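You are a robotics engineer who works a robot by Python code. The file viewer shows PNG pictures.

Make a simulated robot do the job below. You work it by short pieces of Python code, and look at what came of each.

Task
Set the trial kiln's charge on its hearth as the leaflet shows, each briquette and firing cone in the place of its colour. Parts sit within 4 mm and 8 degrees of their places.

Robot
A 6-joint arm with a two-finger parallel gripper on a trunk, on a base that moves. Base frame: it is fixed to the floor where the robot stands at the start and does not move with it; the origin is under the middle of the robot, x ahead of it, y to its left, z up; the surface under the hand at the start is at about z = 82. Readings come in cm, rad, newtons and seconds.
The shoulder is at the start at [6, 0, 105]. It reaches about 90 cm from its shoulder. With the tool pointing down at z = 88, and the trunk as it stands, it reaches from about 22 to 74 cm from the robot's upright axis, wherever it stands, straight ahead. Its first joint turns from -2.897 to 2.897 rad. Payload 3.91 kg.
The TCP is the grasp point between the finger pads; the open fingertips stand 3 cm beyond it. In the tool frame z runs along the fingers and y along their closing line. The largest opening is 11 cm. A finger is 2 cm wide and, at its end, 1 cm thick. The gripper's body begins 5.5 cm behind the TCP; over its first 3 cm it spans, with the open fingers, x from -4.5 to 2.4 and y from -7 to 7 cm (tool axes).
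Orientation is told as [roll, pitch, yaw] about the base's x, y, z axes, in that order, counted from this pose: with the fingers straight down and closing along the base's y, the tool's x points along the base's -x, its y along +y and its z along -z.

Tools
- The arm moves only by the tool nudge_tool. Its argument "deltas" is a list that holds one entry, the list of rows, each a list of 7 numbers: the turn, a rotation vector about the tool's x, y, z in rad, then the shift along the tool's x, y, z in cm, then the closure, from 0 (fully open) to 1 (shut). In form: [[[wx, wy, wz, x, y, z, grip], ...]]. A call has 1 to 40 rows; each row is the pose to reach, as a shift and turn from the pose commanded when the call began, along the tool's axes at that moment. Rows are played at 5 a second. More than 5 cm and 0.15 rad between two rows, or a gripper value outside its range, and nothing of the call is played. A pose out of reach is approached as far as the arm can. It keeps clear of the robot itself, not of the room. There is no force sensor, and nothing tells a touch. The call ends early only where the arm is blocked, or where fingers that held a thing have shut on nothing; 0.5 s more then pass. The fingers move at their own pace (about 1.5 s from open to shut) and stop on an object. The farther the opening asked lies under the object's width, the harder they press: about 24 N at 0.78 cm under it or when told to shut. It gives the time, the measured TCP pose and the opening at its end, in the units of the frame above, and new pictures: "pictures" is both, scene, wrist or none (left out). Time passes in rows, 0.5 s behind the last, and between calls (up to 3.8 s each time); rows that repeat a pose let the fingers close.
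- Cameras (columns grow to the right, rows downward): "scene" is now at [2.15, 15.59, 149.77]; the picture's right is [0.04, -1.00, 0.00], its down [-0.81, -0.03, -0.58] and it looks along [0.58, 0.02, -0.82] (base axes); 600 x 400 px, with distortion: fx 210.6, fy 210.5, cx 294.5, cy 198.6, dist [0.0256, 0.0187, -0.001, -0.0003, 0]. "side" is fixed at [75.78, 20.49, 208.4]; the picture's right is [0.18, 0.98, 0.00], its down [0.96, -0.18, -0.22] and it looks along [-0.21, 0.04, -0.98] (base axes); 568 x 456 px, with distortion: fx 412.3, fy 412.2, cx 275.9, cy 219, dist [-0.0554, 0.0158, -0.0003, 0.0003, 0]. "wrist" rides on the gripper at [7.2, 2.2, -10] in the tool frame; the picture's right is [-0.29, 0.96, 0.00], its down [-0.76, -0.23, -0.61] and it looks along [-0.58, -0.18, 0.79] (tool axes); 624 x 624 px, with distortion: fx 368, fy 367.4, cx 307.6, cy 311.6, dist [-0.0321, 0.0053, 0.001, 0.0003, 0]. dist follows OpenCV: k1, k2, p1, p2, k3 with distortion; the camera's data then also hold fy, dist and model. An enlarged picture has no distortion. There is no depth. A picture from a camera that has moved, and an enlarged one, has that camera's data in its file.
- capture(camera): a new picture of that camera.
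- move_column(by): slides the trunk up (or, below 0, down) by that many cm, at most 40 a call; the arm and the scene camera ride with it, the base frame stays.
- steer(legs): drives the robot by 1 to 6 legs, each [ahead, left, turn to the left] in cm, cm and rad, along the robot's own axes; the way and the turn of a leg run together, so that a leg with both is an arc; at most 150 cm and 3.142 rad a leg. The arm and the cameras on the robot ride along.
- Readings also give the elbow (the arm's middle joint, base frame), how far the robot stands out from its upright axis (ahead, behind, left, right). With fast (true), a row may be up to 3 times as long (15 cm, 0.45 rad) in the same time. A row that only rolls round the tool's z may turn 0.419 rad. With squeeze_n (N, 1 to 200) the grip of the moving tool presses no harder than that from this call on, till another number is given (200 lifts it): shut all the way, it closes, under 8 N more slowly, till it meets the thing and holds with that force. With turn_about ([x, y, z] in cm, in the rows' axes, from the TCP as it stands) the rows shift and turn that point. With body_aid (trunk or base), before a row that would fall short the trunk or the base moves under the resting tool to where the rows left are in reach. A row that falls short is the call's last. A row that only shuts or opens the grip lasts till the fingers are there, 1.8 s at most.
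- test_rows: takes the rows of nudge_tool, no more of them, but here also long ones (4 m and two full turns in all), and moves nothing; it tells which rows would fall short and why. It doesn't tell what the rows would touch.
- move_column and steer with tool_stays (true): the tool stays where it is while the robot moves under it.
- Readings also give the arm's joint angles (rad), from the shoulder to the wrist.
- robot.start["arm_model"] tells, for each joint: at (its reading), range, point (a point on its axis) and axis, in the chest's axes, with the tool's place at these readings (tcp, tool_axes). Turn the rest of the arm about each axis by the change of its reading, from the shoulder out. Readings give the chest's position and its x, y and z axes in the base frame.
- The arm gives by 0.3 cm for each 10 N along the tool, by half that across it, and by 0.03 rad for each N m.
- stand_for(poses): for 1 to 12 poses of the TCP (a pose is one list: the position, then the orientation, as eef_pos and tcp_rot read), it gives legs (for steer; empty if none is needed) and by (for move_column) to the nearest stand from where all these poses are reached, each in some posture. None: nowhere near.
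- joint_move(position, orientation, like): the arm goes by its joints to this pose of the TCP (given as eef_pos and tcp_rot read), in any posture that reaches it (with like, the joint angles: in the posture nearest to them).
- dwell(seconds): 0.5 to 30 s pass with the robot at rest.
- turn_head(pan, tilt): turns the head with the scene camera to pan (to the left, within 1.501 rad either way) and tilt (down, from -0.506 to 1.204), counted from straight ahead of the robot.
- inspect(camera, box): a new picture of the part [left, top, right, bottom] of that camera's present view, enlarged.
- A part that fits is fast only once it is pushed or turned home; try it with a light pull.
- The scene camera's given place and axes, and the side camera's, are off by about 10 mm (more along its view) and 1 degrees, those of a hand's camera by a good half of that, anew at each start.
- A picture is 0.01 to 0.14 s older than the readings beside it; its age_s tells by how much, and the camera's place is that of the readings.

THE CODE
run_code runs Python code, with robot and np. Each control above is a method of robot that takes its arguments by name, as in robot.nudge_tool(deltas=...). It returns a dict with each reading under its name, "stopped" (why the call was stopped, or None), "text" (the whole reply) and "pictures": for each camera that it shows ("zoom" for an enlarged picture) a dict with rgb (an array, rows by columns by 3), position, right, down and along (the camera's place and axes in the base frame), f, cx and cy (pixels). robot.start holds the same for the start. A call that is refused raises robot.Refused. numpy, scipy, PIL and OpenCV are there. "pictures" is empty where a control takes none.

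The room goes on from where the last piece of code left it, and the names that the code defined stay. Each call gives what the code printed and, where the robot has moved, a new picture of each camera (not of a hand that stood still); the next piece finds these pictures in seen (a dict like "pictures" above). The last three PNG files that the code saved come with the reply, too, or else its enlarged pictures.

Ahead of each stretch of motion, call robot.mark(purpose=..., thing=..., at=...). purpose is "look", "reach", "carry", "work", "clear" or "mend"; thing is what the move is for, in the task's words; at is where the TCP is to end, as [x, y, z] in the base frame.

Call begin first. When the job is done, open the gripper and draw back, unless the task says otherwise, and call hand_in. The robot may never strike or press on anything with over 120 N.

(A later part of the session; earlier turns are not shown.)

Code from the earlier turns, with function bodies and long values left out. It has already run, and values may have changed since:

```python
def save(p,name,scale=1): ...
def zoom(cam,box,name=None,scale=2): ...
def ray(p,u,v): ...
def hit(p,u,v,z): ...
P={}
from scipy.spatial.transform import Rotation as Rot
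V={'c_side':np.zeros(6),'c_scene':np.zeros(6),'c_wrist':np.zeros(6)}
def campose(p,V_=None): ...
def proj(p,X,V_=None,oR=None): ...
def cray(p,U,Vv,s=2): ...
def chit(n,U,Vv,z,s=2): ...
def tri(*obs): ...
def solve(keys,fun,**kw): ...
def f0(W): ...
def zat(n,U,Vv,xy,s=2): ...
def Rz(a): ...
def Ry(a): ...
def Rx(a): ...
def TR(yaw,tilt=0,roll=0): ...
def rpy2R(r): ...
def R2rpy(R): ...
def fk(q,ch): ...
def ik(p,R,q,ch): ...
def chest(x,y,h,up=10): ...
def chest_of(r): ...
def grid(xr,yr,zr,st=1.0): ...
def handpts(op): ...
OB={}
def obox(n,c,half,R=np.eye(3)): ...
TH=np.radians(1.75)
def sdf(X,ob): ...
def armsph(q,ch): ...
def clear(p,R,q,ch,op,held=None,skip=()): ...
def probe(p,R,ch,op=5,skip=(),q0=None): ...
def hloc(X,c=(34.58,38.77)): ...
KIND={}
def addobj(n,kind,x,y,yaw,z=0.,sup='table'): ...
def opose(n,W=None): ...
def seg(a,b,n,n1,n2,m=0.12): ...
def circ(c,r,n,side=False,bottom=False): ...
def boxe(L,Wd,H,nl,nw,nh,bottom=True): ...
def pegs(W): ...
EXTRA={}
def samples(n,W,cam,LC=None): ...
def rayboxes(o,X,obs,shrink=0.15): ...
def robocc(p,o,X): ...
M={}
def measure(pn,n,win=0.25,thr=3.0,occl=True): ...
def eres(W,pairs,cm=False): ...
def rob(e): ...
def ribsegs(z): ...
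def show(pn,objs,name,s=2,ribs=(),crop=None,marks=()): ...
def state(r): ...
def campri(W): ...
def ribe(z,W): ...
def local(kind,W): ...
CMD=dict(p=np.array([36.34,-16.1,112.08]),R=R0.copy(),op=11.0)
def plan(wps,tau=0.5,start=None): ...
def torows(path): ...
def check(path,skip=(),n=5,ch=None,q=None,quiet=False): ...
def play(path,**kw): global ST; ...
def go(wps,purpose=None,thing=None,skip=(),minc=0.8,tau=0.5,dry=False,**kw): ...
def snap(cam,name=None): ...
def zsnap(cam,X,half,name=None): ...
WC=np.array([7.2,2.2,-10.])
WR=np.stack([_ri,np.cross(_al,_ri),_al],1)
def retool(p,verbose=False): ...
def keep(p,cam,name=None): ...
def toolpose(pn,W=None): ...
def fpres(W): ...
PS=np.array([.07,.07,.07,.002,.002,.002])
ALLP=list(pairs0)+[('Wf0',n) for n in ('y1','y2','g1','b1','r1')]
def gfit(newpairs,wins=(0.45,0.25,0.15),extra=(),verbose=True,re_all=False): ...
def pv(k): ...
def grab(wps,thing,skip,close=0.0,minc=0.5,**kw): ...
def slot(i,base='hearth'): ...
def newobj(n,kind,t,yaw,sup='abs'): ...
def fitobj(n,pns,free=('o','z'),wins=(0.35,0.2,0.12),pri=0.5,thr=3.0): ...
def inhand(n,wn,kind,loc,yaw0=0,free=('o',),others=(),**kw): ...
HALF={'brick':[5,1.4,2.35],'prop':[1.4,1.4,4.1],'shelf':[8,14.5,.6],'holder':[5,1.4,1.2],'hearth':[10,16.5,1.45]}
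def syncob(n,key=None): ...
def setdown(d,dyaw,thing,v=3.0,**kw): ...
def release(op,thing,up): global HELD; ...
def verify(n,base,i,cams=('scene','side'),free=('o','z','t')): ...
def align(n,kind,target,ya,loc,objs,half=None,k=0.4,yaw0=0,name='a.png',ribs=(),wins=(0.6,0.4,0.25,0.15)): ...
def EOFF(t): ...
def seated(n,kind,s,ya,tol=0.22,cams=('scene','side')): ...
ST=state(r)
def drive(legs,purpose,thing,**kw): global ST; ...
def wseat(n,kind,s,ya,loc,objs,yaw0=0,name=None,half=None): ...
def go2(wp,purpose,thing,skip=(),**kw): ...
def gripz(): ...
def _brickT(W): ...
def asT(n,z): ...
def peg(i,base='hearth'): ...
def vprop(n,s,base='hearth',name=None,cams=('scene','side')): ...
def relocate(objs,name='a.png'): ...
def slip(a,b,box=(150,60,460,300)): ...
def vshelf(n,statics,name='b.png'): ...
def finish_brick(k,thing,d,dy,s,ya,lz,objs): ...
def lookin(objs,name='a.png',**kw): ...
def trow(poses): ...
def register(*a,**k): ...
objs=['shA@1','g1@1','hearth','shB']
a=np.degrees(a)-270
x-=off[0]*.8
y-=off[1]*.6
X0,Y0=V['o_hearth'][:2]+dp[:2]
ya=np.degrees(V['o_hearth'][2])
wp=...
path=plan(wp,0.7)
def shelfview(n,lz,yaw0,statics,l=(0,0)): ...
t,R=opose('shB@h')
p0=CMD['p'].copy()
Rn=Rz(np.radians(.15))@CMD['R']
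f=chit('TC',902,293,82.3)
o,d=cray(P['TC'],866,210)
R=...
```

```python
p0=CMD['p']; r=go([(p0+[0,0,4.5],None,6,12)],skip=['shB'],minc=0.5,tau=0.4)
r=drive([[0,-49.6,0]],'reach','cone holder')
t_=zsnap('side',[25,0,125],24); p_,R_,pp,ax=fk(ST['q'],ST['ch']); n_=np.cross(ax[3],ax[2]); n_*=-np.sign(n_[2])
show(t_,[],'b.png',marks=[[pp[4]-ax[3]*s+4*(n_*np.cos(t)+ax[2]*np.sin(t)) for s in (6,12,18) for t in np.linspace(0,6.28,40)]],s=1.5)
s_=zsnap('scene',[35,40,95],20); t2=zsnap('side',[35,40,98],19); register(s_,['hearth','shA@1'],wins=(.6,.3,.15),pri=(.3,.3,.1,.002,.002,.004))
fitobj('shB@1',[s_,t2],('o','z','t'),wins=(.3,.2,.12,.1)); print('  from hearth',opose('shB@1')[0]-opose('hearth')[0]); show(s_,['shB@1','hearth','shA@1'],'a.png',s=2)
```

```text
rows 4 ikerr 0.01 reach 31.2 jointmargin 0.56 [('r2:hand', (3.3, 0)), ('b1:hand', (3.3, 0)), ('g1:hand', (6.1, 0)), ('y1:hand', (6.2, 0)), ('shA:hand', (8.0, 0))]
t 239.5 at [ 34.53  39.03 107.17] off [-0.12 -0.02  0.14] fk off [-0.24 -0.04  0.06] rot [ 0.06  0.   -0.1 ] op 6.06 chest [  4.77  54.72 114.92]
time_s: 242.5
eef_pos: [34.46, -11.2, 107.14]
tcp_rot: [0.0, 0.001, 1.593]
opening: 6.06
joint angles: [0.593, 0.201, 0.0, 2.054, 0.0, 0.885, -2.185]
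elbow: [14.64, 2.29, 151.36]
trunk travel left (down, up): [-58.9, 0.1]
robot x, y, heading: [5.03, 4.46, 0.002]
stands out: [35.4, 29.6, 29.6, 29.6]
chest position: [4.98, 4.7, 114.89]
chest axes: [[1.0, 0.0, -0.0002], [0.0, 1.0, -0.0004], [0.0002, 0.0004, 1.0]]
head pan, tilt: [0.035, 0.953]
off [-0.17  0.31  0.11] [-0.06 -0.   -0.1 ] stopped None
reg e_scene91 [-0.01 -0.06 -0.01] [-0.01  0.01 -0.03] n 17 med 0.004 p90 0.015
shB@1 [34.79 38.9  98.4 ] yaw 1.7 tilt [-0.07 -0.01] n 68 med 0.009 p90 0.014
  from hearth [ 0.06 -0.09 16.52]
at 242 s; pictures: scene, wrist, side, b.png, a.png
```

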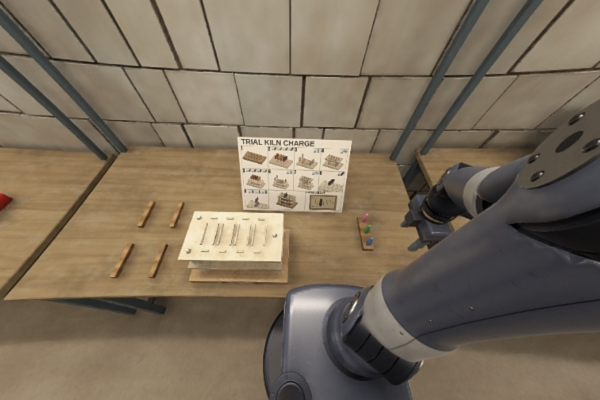

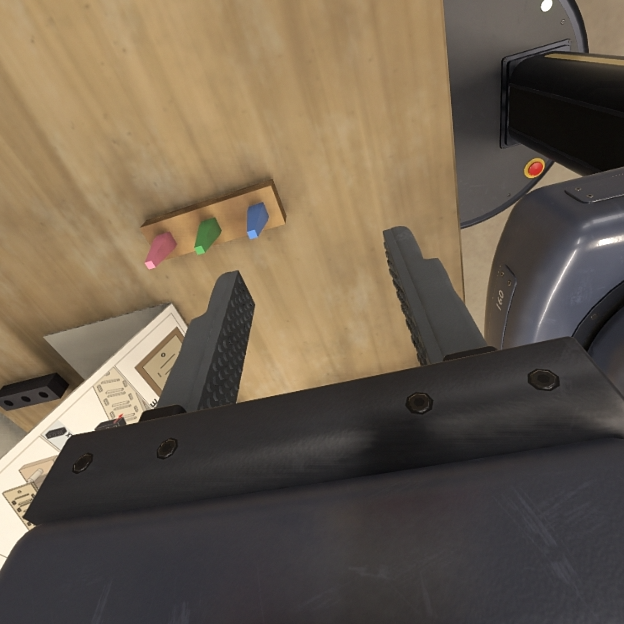

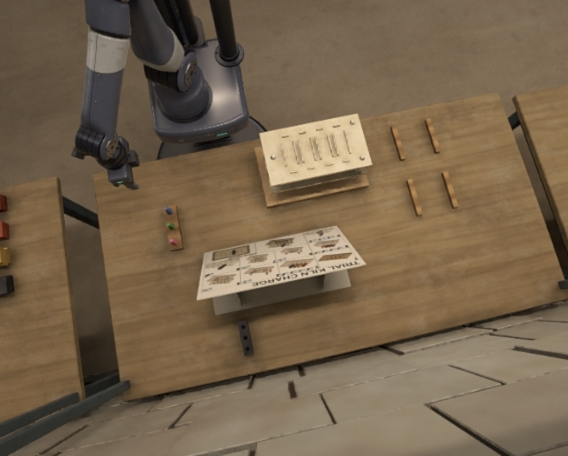

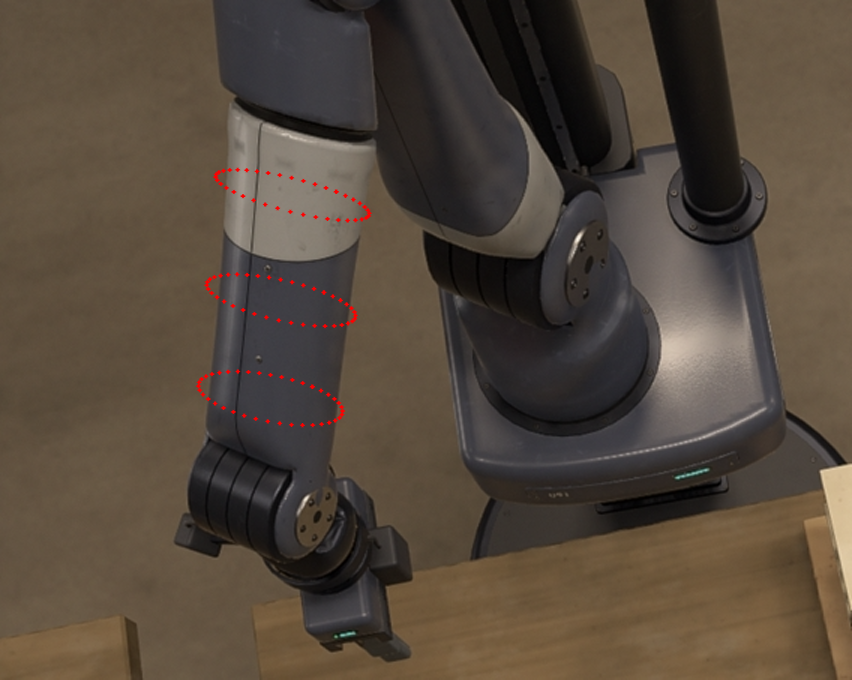

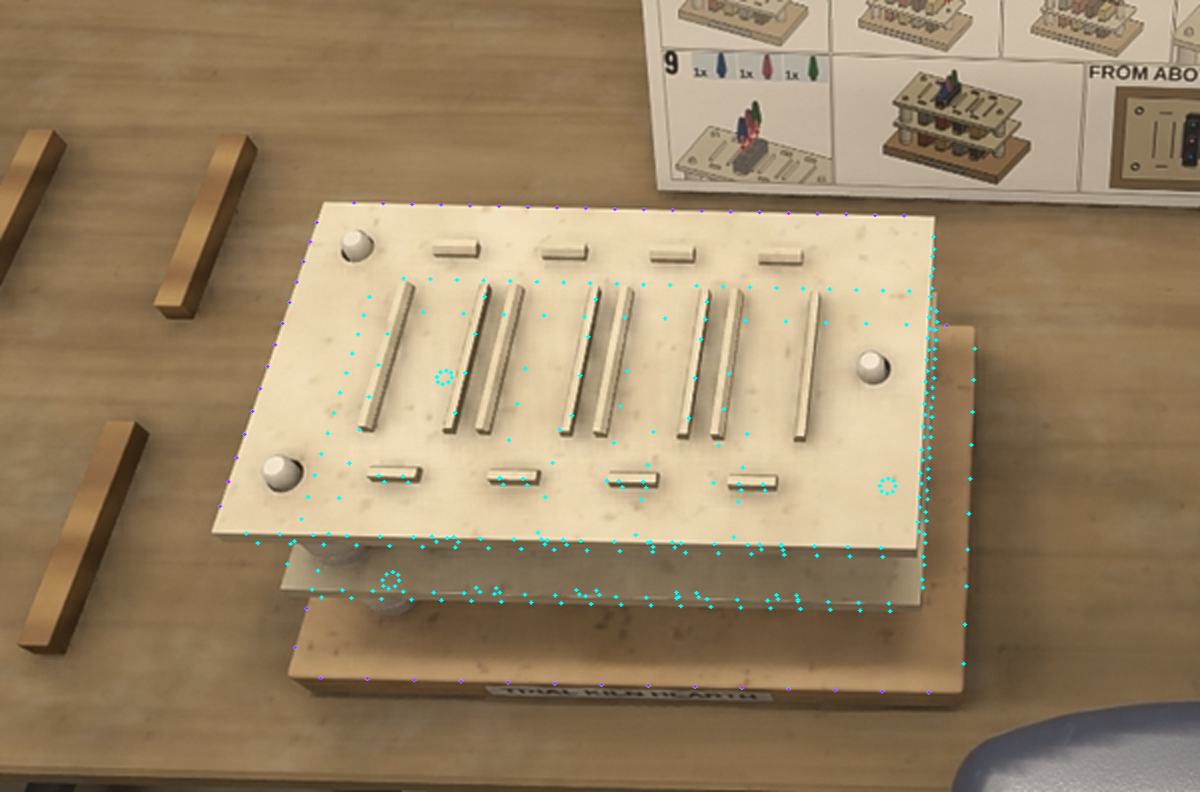

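```python
V['t_shB@1'][:]=0; syncob('shB@1'); CMD['p']+=[-.08,.3,0]
wc=zsnap('wrist',[46,-7.1,86],10); sc=zsnap('scene',[46,-7.1,86],10); tc=zsnap('side',[46,-7.1,86],10); show(wc,[],'b.png',s=1.6)
r=drive([[13.2,0.8,-0.15]],'reach','cone holder')
pf,Rf,_,_=fk(ST['q'],ST['ch']); print(pf-CMD['p'])
t_=zsnap('side',[28,18,95],16); show(t_,[],'a.png',s=1.5)
```

```text
time_s: 243.8
eef_pos: [45.12, -15.68, 107.1]
tcp_rot: [0.0, 0.001, 1.443]
opening: 6.06
joint angles: [0.593, 0.199, 0.0, 2.056, 0.0, 0.887, -2.187]
elbow: [27.43, 0.89, 151.22]
trunk travel left (down, up): [-58.9, 0.1]
robot x, y, heading: [18.7, 4.4, -0.152]
stands out: [35.3, 29.6, 29.6, 29.6]
chest position: [18.23, 4.49, 114.92]
chest axes: [[0.9889, -0.1487, 0.0005], [0.1487, 0.9889, -0.0002], [-0.0005, 0.0003, 1.0]]
head pan, tilt: [0.035, 0.953]
off [-0.35 -0.07  0.07] [-0.06  0.01  0.13] stopped None
[-0.41  0.    0.14]
at 244 s; pictures: scene, wrist, side, b.png, a.png
```

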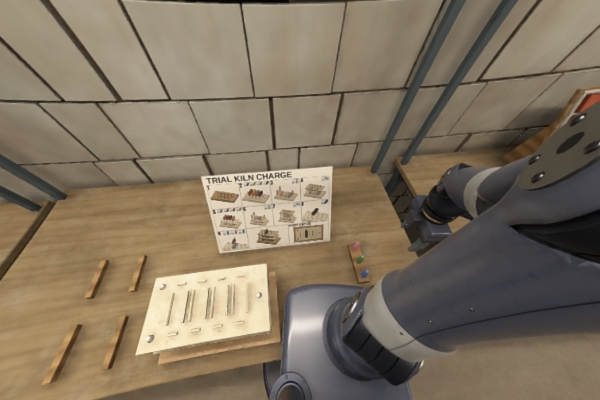

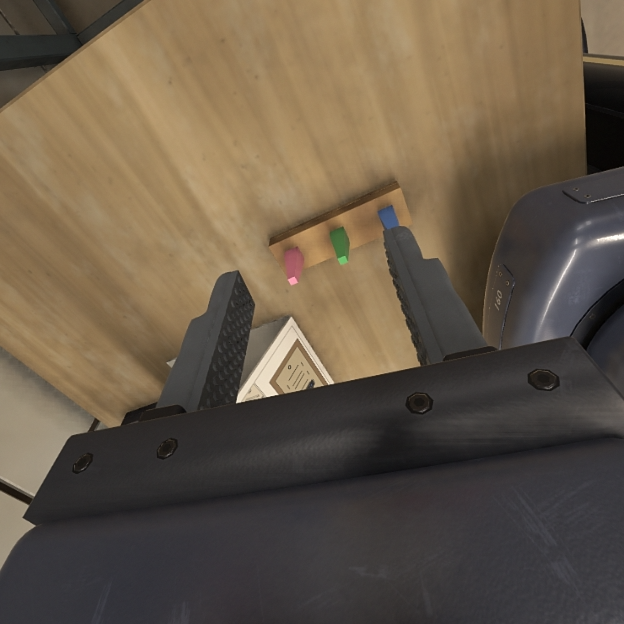

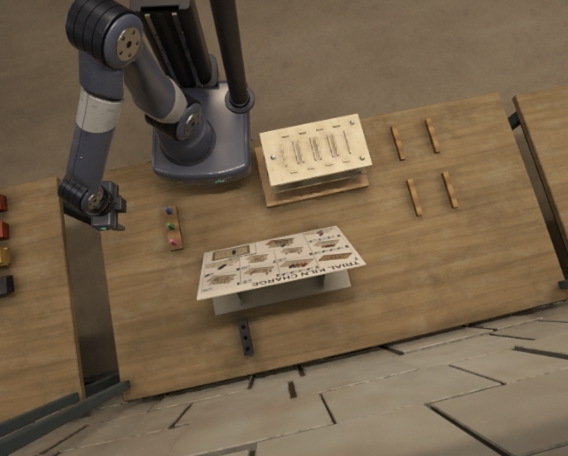

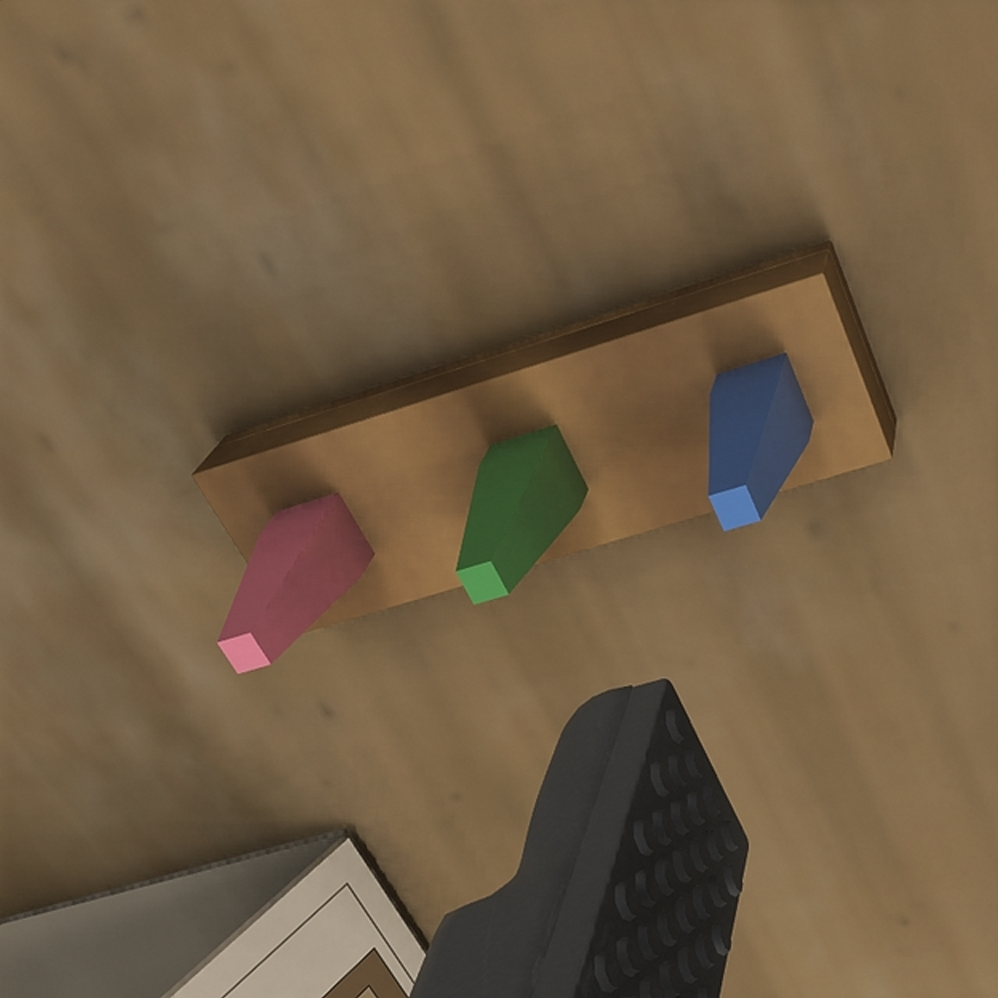

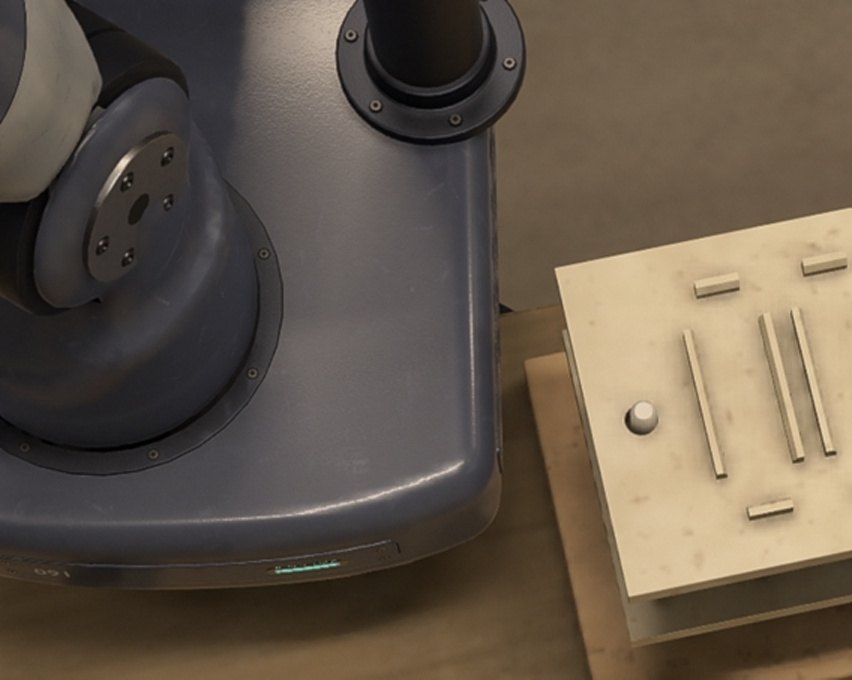

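```python
CMD['p']+=[-.33,-.03,0]; CMD['R']=Rz(np.radians(.15))@CMD['R']
obox('leafback',[64.5,22.3,82.1],[10,21,.3],Rz(np.radians(1.2))); obox('fin',[67.2,10,91.5],[3,.4,10.6],Ry(np.radians(-18.3)))
hx,hy,ha=V['o_holder']; ha=np.degrees(ha); gx=1.2; x,y=hx+gx,hy+gx*np.sin(np.radians(ha))
wp=[([70,-13,100],TR(25),5,23),([x,-8,94],TR(ha),5,23),([x,y-1,91.5],TR(ha),4.8,18),([x,y,89],TR(ha),4.8,8)]
path=plan(wp+[([x,y,86],None,None,5)],0.4); check(path,skip=['holder','table'],n=8)
r=go2(wp,'reach','cone holder',minc=1.2)
w,off=lookin(['holder'],pri=(.3,.3,.1,.002,.002,.004))
z=zoom('scene',[280,130,380,200],'b.png',1.6)
```

```text
rows 22 ikerr 0.01 reach 60.6 jointmargin 0.62 [('leaf:arm', (2.1, 21)), ('leaf:hand', (2.6, 12)), ('fin:hand', (4.1, 21)), ('wall:hand', (5.8, 21)), ('wall:arm', (6.7, 21)), ('leafback:hand', (8.1, 20)), ('pole:arm', (8.6, 21)), ('fin:arm', (9.1, 21))]
rows 19 ikerr 0.00 reach 60.3 jointmargin 0.62 [('holder:hand', (2.0, 18)), ('leaf:hand', (2.6, 12)), ('table:hand', (4.0, 18)), ('leaf:arm', (4.2, 18)), ('fin:hand', (5.0, 18))]
t 248.4 at [84.15  9.73 88.96] off [ 0.25  0.1  -0.04] fk off [ 0.02  0.25 -0.05] rot [-0.01  0.23  0.15] op 4.98 chest [ 18.4    4.65 114.89]
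reg e_wrist93 [-0.1   0.11 -0.17] [-0.    0.06  0.05] n 53 med 0.014 p90 0.075
hand off [ 0.04  0.17 -0.21]
at 248 s; pictures: scene, wrist, side, a.png, b.png
```

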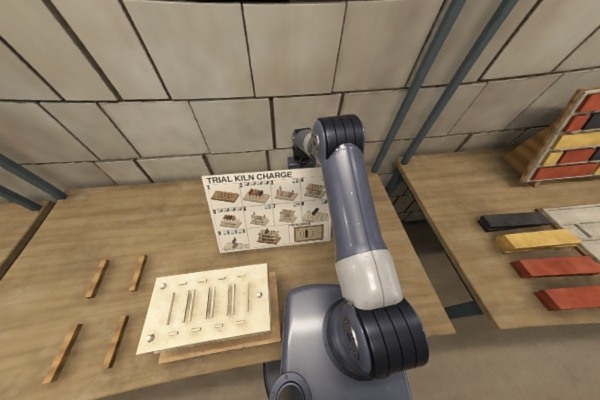

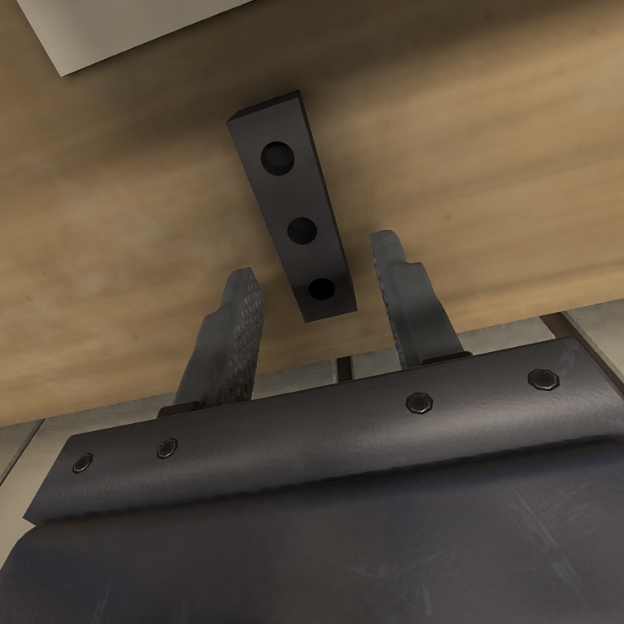

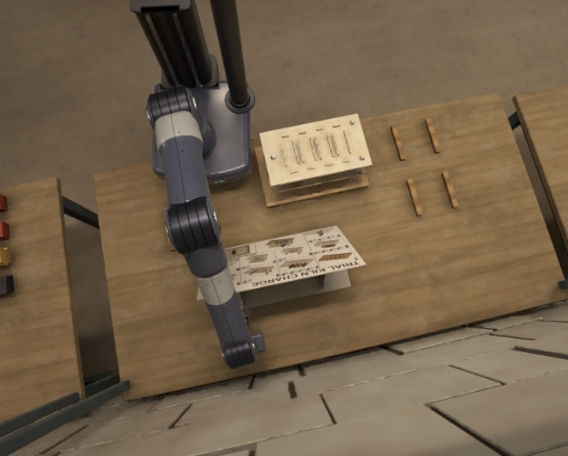

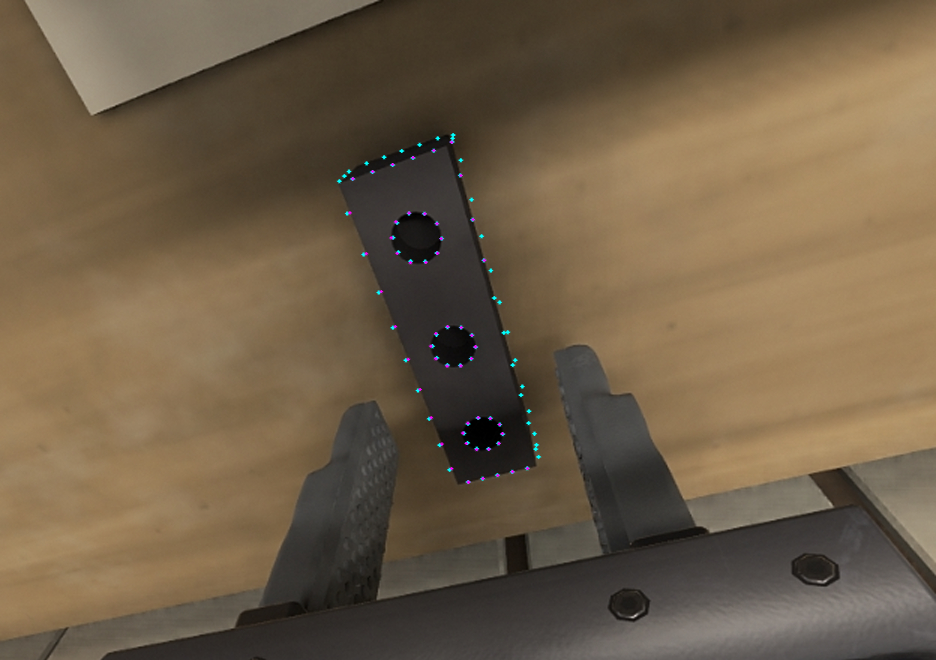

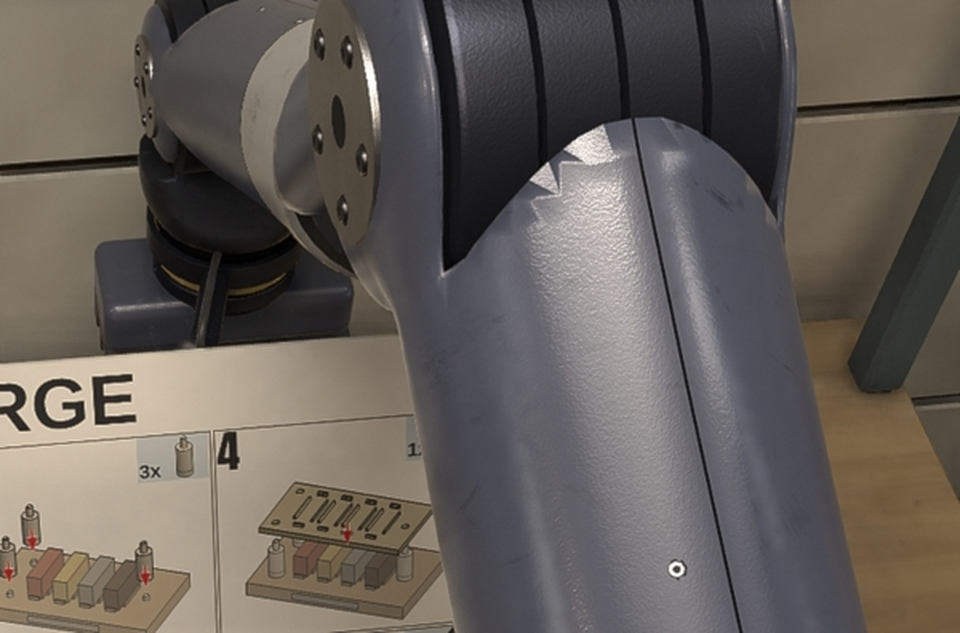

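```python
V['d_holder'][1]=2.8; k=P[w]['pose']; prs=[(w,'holder'),('TC','holder')]+[pr for pr in ALLP if pr[1]=='holder' and pr[0].startswith('wr')]
for win in (.2,.12):
    for pr in prs: measure(*pr,win=win,thr=2)
    d0=V['d_holder'].copy(); solve(['d_holder','o_holder',k],lambda W:np.r_[.5*rob(eres(W,prs)),W[k]/(PS*1.5),(W['d_holder']-d0)/.3],max_nfev=10)
pv('d_holder'); pv('o_holder'); pv(k); t,R=toolpose(w); off=t-CMD['p']; print(off)
hx,hy,ha=V['o_holder']; ha=np.degrees(ha); x,y=hx+gx-off[0]*.7,hy+gx*np.sin(np.radians(ha))-off[1]*.8
r=grab([([x,y,86.1],TR(ha),4.4,6)],'cone holder',['holder','table']); assert 2.5<ST['op']<3.1
lz=gripz()-.1-V['ztab'][0]; print(lz); wg=snap('wrist'); l=inhand('holder@g',wg,'holder',[gx,0,lz])
HELD=grid((gx-5,gx+5),(-1.4,1.4),(1.7,lz-.05)); OB.pop('holder'); s,ya=slot(1,'shB@1'); s=s+[0,0,.04]; Rp=TR(ya); q_=s-Rp@l
wp=[([x,y,88.5],None,None,8),([x,y-4,91],None,None,16),([x,-9,93],None,None,23),([74,-12,98],None,None,23),([57,-9,106],None,None,23),([46,24,109],Rp,None,23),(q_+[.7,-1.5,4.6],Rp,None,23),(q_+[0,0,3.8],Rp,None,12),(q_+[0,0,1.6],Rp,None,8)]
path=plan(wp,0.4); check(path,skip=['table'],n=8); print(robot.test_rows(deltas=[torows(path)])['text'])
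```

```text
d_holder [9.97 2.86 2.47 3.19 0.64]
o_holder [82.69  9.55  1.98]
e_wrist93 [-0.1   0.07 -0.09  0.05  0.1   0.02]
[ 0.03  0.13 -0.14]
rows 5 ikerr 0.01 reach 60.4 jointmargin 0.78 [('leaf:arm', (2.2, 4)), ('fin:hand', (4.1, 4)), ('leaf:hand', (5.1, 0)), ('wall:hand', (5.8, 0)), ('wall:arm', (6.7, 2))]
t 250.4 at [83.84  9.48 86.12] off [-0.03 -0.    0.02] fk off [-0.13  0.22 -0.  ] rot [-0.23 -0.01  0.08] op 2.78 chest [ 18.41   4.65 114.89]
4.155214596653238
holder@g [82.75  9.48 81.97] yaw 1.8 tilt [0. 0.] n 59 med 0.011 p90 0.038
  in tool [1.12 0.   4.16] dyaw -0.3
rows 29 ikerr 0.00 reach 60.3 jointmargin 0.57 [('shB:held', (1.7, 28)), ('leaf:arm', (2.7, 0)), ('shB:hand', (2.8, 28)), ('leafback:held', (2.9, 0)), ('leaf:hand', (3.1, 5)), ('pole:arm', (3.2, 27)), ('fin:hand', (4.2, 0)), ('fin:held', (4.3, 0))]
every row is in reach
at 250 s; pictures: scene, wrist, side
```

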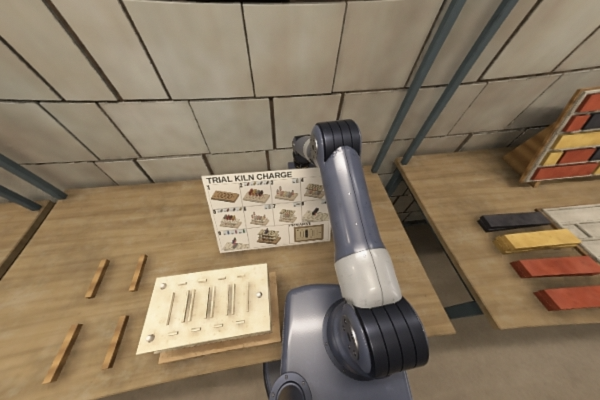

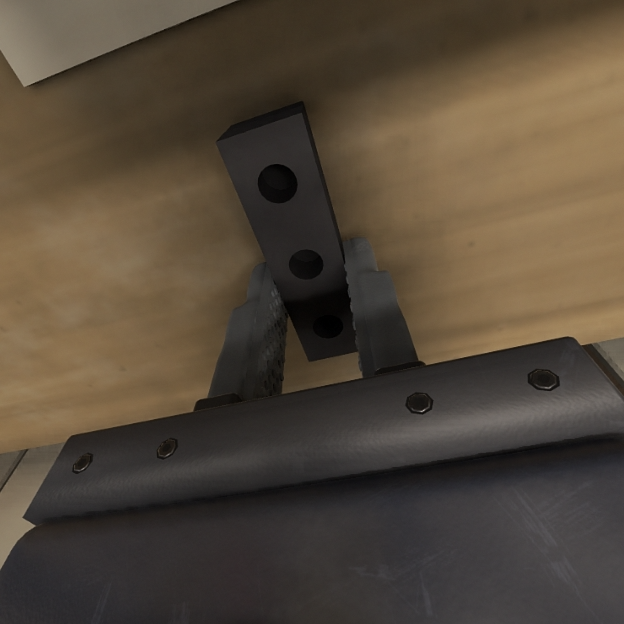

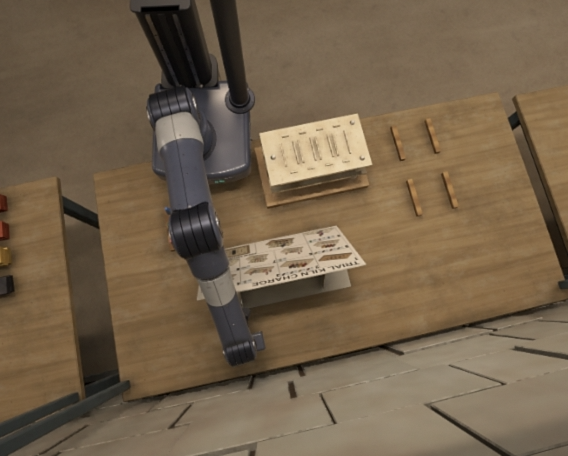

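```python
q=ST['q'].copy(); dm=99
for p,R,op in path:
    q,e=ik(p,R,q,ST['ch']); S=armsph(q,ST['ch']); hd=ST['ch'][0]+ST['ch'][1]@[0,15.6,44]; dm=min(dm,(np.linalg.norm(S[:,:3]-hd,axis=1)-S[:,3]).min())
print('to head',dm); assert dm>7
r=go2(wp,'carry','cone holder',skip=['table'],minc=1.2)
objs=['shB@1','p5@1','p6@1','p4@1']
d,dy,w=align('holder@h','holder',s,ya,l,objs,k=0.7,ribs=['shB@1'])
fitobj('holder@h',[w],('o','z','t')); print(s-opose('holder@h')[0])
```

```text
to head 6.962839895965335
Traceback (most recent call last):
  File "code66", line 5, in <module>
    print('to head',dm); assert dm>7
                                ^^^^
AssertionError
at 250 s; pictures: none, as the robot has not moved
```

```python
wp=[([x,y,88.5],None,None,8),([x,y-4,91],None,None,16),([x,-9,93],None,None,23),([74,-12,98],None,None,23),([56,-8,108],None,None,23)]
r=go2(wp,'carry','cone holder',skip=['table'],minc=1.2)
r=drive([[-12.5,-0.75,0.15]],'carry','cone holder')
def recenter():
    w=snap('wrist'); p=P[w]; Rc=Rot.from_matrix(p['raw'][1]@WR.T).as_matrix(); pc=p['raw'][0]-Rc@WC; pf,Rf,_,_=fk(ST['q'],ST['ch'])
    m=(pc+pf+ST['p'])/3; dy=np.mean([Rot.from_matrix(R@CMD['R'].T).as_rotvec()[2] for R in (Rc,Rf,ST['R'])]); print('recenter',m-CMD['p'],np.degrees(dy)); CMD['p'][:2]=m[:2]; CMD['R']=Rz(dy)@CMD['R']
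recenter()
wp=[(q_+[.7,-2,4.8],Rp,None,23),(q_+[0,0,3.8],Rp,None,12),(q_+[0,0,1.6],Rp,None,8)]
r=go2(wp,'carry','cone holder',minc=1.2)
objs=['shB@1','p5@1','p6@1','p4@1']
d,dy,w=align('holder@h','holder',s,ya,l,objs,k=0.7,ribs=['shB@1'])
fitobj('holder@h',[w],('o','z','t')); print(s-opose('holder@h')[0])
```

```text
rows 15 ikerr 0.00 reach 60.3 jointmargin 0.77 [('leaf:arm', (2.7, 0)), ('leafback:held', (2.9, 0)), ('leaf:hand', (3.2, 5)), ('fin:hand', (4.2, 0)), ('fin:held', (4.3, 0))]
t 254.5 at [ 56.15  -7.91 107.95] off [ 0.15  0.09 -0.05] fk off [0.07 0.08 0.06] rot [0.05 0.17 0.2 ] op 2.78 chest [ 18.31   4.47 114.99]
time_s: 256.1
eef_pos: [44.91, -1.91, 107.98]
tcp_rot: [-0.001, 0.002, 0.186]
opening: 2.78
joint angles: [0.197, 0.314, 0.0, 1.88, 0.0, 0.951, -0.384]
elbow: [20.1, 3.15, 150.56]
trunk travel left (down, up): [-58.9, 0.1]
robot x, y, heading: [5.43, 4.88, -0.001]
stands out: [44.4, 29.6, 29.6, 29.6]
chest position: [5.68, 4.71, 114.89]
chest axes: [[1.0, 0.0011, -0.0003], [-0.0011, 1.0, -0.0003], [0.0003, 0.0003, 1.0]]
head pan, tilt: [0.035, 0.953]
off [ 0.76 -0.06 -0.02] [-0.08  0.1   0.14] stopped None
recenter [ 0.79 -0.06 -0.11] 0.20828245872323092
rows 14 ikerr 0.00 reach 45.5 jointmargin 0.70 [('shB:held', (1.7, 13)), ('shB:hand', (2.8, 13)), ('p4:held', (3.8, 6)), ('r2:held', (4.3, 13)), ('b1:held', (4.8, 13))]
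t 259.2 at [ 35.9   41.55 105.15] off [ 0.07  0.12 -0.21] fk off [ 0.04  0.16 -0.15] rot [-0.18  0.17  0.34] op 2.78 chest [  5.64   4.82 114.83]
reg e_wrist97 [0.02 0.06 0.01] [-0.02 -0.07 -0.06] n 53 med 0.008 p90 0.027
holder@h [ 34.82  41.49 101.1 ] yaw 1.7 tilt [0. 0.] n 59 med 0.009 p90 0.037
  in tool [ 1.1  -0.01  4.16] dyaw -0.3
  to go [-0.11 -0.1  -1.49] dyaw 0.0 lag [ 0.1   0.1  -0.19]
holder@h [ 34.82  41.53 101.1 ] yaw 1.8 tilt [0.99 0.09] n 60 med 0.008 p90 0.030
[-0.11 -0.14 -1.49]
at 259 s; pictures: scene, wrist, side, a.png
```

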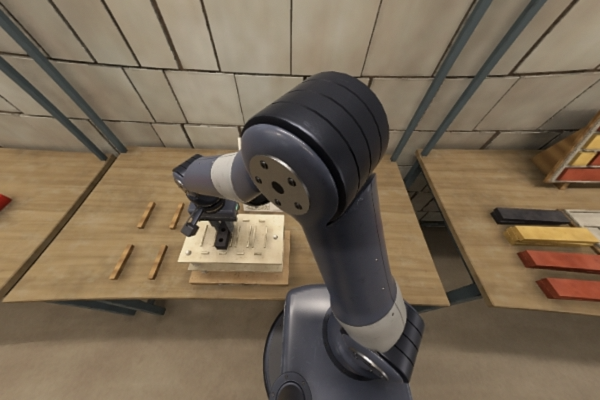

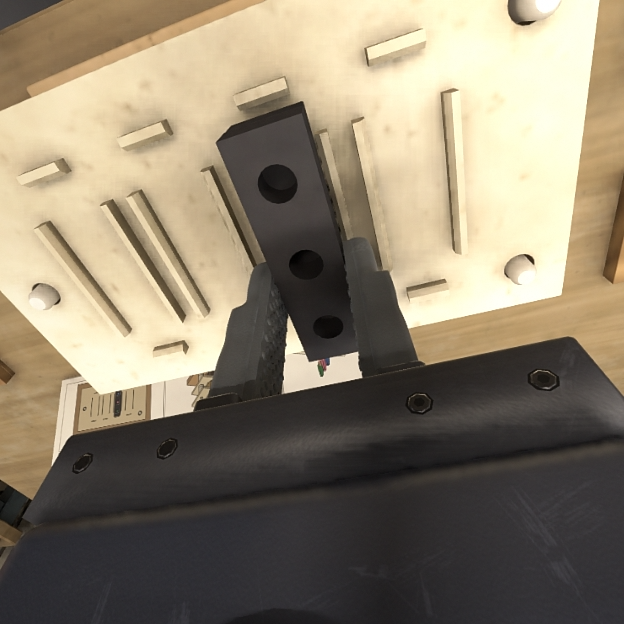

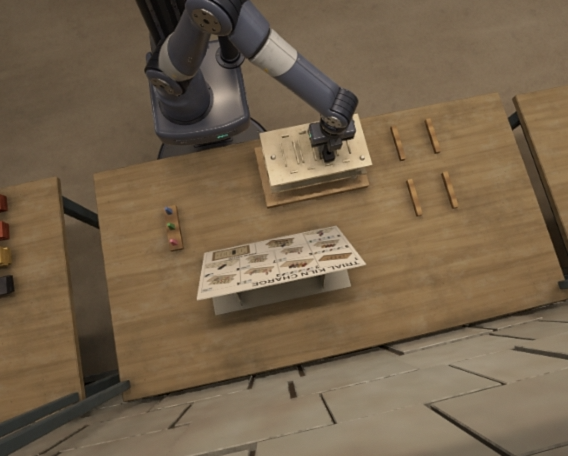

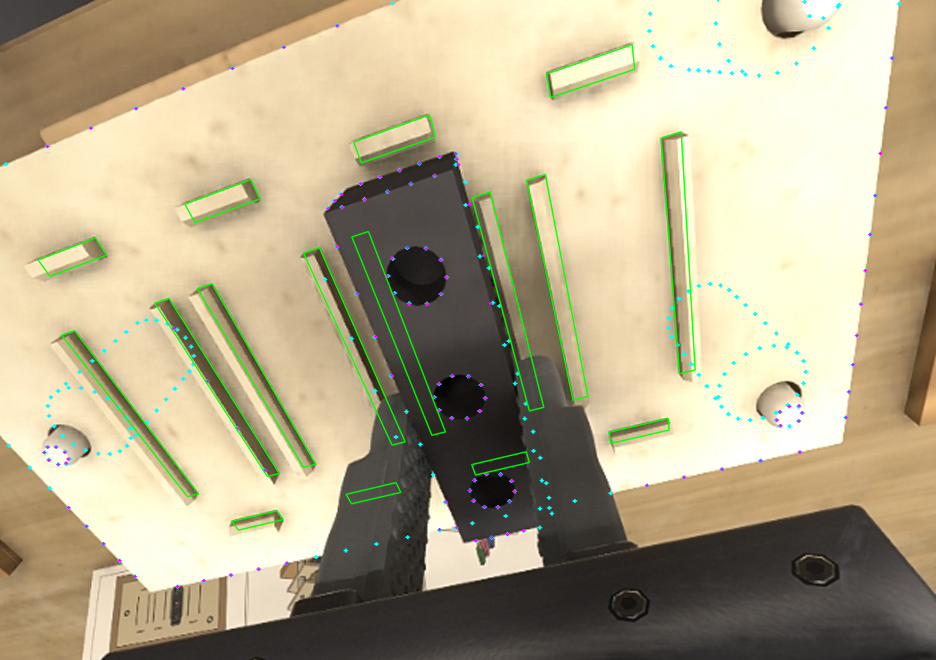

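```python
r=setdown([-.09,-.1,-1.55],0,'cone holder')
e,w=wseat('holder@1','holder',s,ya,l,objs); assert np.abs(e[:2]).max()<0.2 and abs(e[2])<0.22
release(4.0,'cone holder',4); syncob('holder@1')
V['d_cone']=np.array([1.55,0.9,0.7,5.1])
def _cone(W):
    b,h0,tp,H=W['d_cone']; b/=2; tp/=2; o=[]; sl=(b-tp)/(H-h0)
    for s in (1,-1):
        o.append(seg([-tp,s*tp,H],[tp,s*tp,H],3,[0,0,1],[0,s,sl],.25)); o.append(seg([s*tp,-tp,H],[s*tp,tp,H],3,[0,0,1],[s,0,sl],.25))
        o.append(seg([-b,s*b,0],[b,s*b,0],4,[0,0,-1],[0,s,0],.2)); o.append(seg([s*b,-b,0],[s*b,b,0],4,[0,0,-1],[s,0,0],.2))
        for t in (1,-1):
            o.append(seg([s*b,t*b,h0],[s*tp,t*tp,H],6,[s,0,sl],[0,t,sl],.1)); o.append(seg([s*b,t*b,0],[s*b,t*b,h0],2,[s,0,0],[0,t,0],.3))
    return o
EXTRA['cone']=_cone; HALF['cone']=[.78,.78,2.55]
for n,xy in (('cB',(41.0,-7.25)),('cG',(46.0,-7.1)),('cP',(51.0,-6.96))): addobj(n,'cone',*xy,1.6,83.7,'abs')
pcs=['W0','SC','TB',tc,sc,wc]; prs=[(a,b) for a in pcs for b in ('cB','cG','cP')]; ek=[P[sc]['pose'],P[wc]['pose']]
for win in (.3,.2,.12,.1):
    for pr in prs: measure(*pr,win=win)
    ks=['d_cone']+[f+n for n in ('cB','cG','cP') for f in ('o_','z_')]; V0={k:V[k].copy() for k in ks}
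    solve(ks+ek,lambda W:np.r_[rob(eres(W,prs)/max(1,win/.12)),np.concatenate([W[k]/(2*PS) for k in ek]),np.concatenate([(W[k]-V0[k])/.5 for k in ks])],max_nfev=10)
for k in ks+ek: pv(k)
print(np.median(np.abs(eres(V,prs,True)))); show(wc,['cB','cG','cP'],'a.png',s=1.6,crop=(80,100,624,460))
z=zoom('scene',[244,188,266,208],'b.png',1.6)
```

```text
t 260.3 at [ 35.65  41.38 103.9 ] off [-0.09  0.05  0.09] fk off [0.01 0.04 0.06] rot [-0.    0.06  0.11] op 2.78 chest [  5.63   4.79 114.84]
reg e_wrist98 [0.08 0.02 0.05] [-0.05  0.   -0.03] n 40 med 0.009 p90 0.027
holder@1 [34.71 41.31 99.73] yaw 1.6 tilt [0. 0.] n 59 med 0.011 p90 0.082
  in tool [ 1.11 -0.01  4.16] dyaw -0.3
  to go [ 0.    0.08 -0.12] dyaw 0.1 lag [-0.    0.04  0.03]
t 260.9 at [ 35.74  41.41 103.56] off [-0.    0.08 -0.25] fk off [-0.11  0.01 -0.3 ] rot [-0.12  0.05  0.11] op 3.96 chest [  5.64   4.81 114.82]
d_cone [1.48 0.99 0.72 5.  ]
o_cB [41.08 -7.22  1.89]
z_cB [83.8]
o_cG [46.07 -7.07  1.83]
z_cG [83.79]
o_cP [51.06 -6.93  1.87]
z_cP [83.8]
e_scene91 [-0.03 -0.04 -0.04  0.02 -0.04 -0.02]
e_wrist91 [ 0.14 -0.07 -0.08  0.03 -0.08 -0.05]
0.00581027311358223
at 261 s; pictures: scene, wrist, side, a.png, b.png
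```

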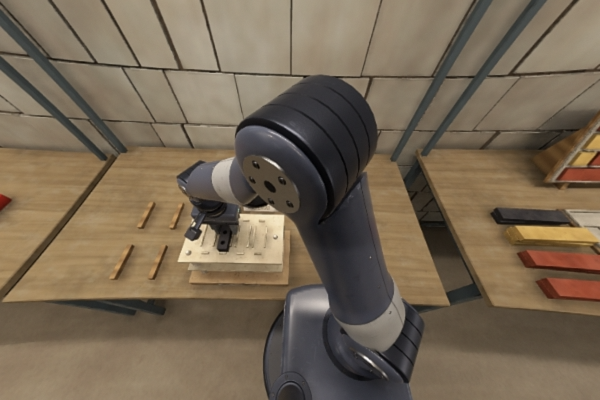

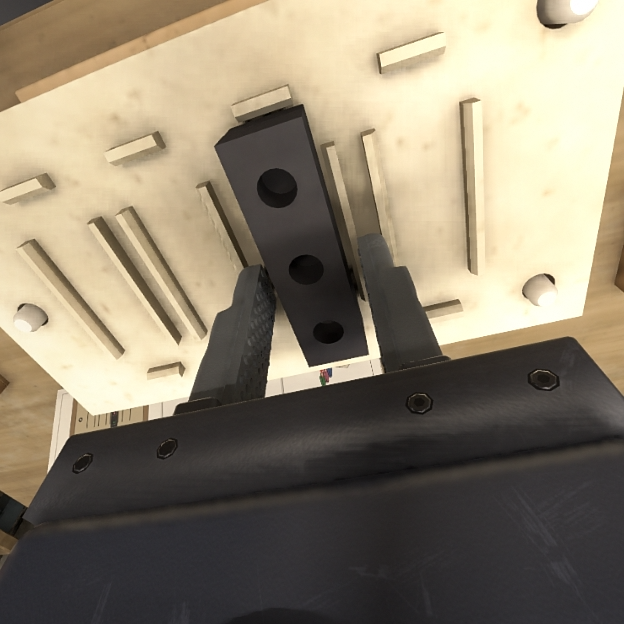

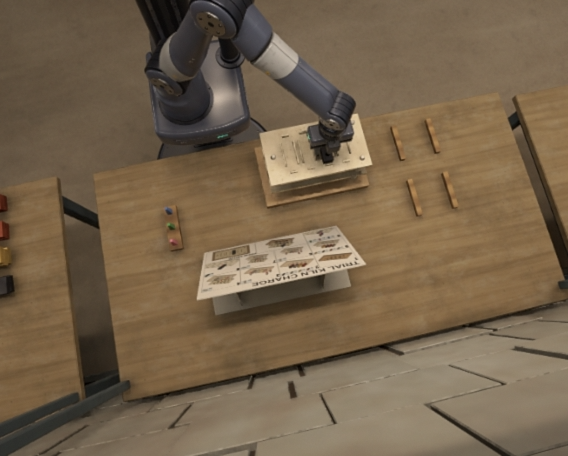

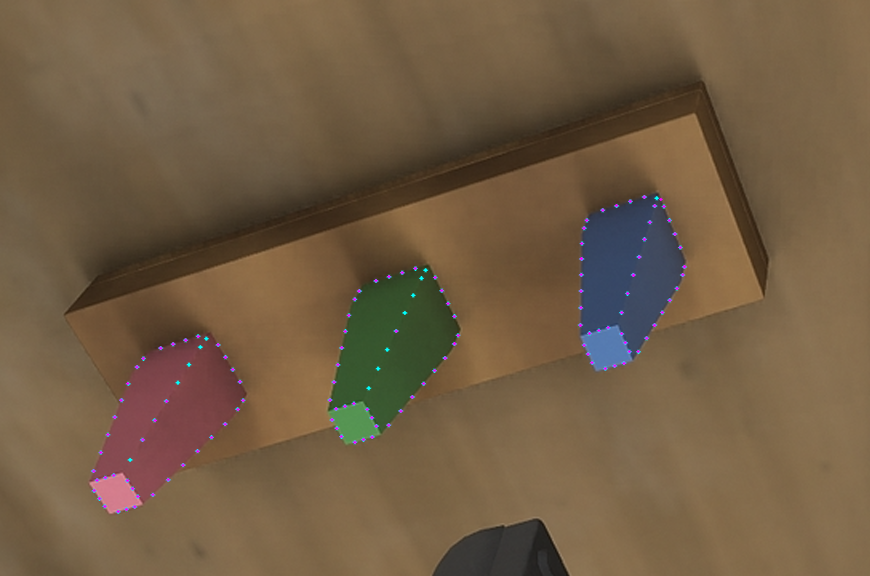

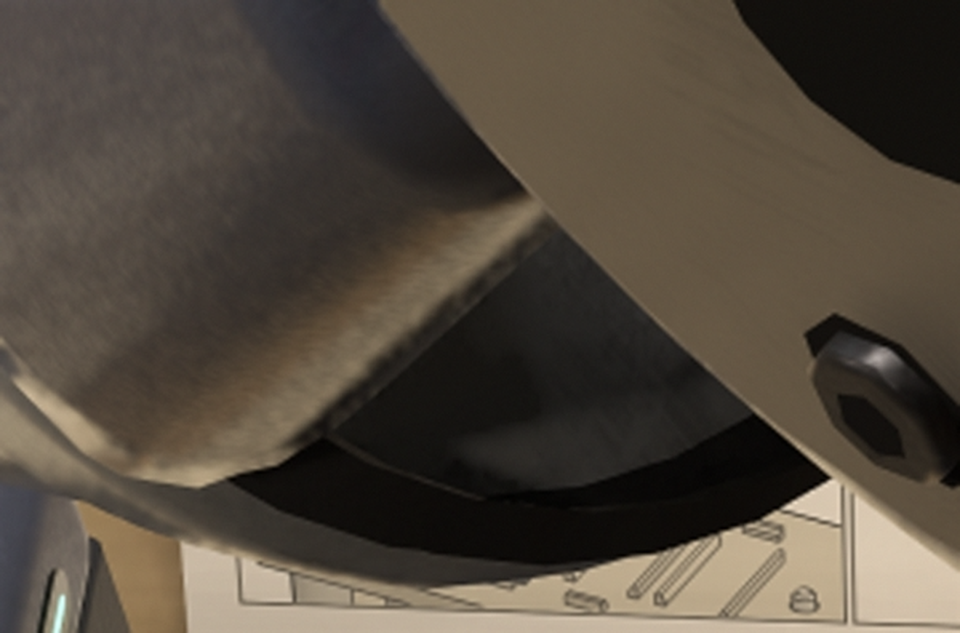

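```python
for n in ('cB','cG','cP'): syncob(n)
obox('rack',[46.07,-7.07,82.85],[7,2,0.95],Rz(TH)); CMD['p']+=[0,.04,-.2]
x,y,a=V['o_cB']; a=np.degrees(a); p0=CMD['p']
wp=[(p0+[0,0,4],None,None,12),(p0+[.5,-4,5],None,3.6,20),([38,18,107],TR(a),3.4,23),([x,y+1,96],TR(a),3.4,23),([x,y,94.5],TR(a),3.4,14),([x,y,92],TR(a),3.4,10)]
r=go2(wp,'reach','blue firing cone',minc=0.3)
w,off=lookin(['cB','cG','cP'],pri=(.3,.3,.1,.002,.002,.004))
pns=verify('holder@1','shB@1',1); show(pns[0],['holder@1'],'b.png',s=1.5)
lz_=zsnap('scene',[59,37,87.5],5); show(lz_,[],'c.png',s=1.5)
```

```text
rows 17 ikerr 0.01 reach 45.2 jointmargin 0.53 [('holder:hand', (0.6, 0)), ('cB:hand', (0.9, 16)), ('shB:hand', (1.9, 0)), ('cG:hand', (3.3, 16)), ('p4:hand', (3.9, 6))]
t 264.8 at [40.98 -7.36 92.  ] off [-0.1  -0.14  0.  ] fk off [-0.27 -0.11  0.09] rot [0.06 0.06 0.17] op 3.56 chest [  5.62   4.73 114.88]
reg e_wrist100 [0.03 0.01 0.04] [-0.    0.01 -0.02] n 75 med 0.004 p90 0.016
hand off [-0.   -0.05  0.07]
reg e_scene100 [-0. -0. -0.] [ 0. -0. -0.] n 34 med 0.002 p90 0.007
holder@1 [34.74 41.29 99.67] yaw 1.8 tilt [-0.88 -0.07] n 157 med 0.011 p90 0.048
  from its place [ 0.02 -0.11  0.1 ] yaw 0.1
at 265 s; pictures: scene, wrist, side, a.png, b.png, c.png
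```

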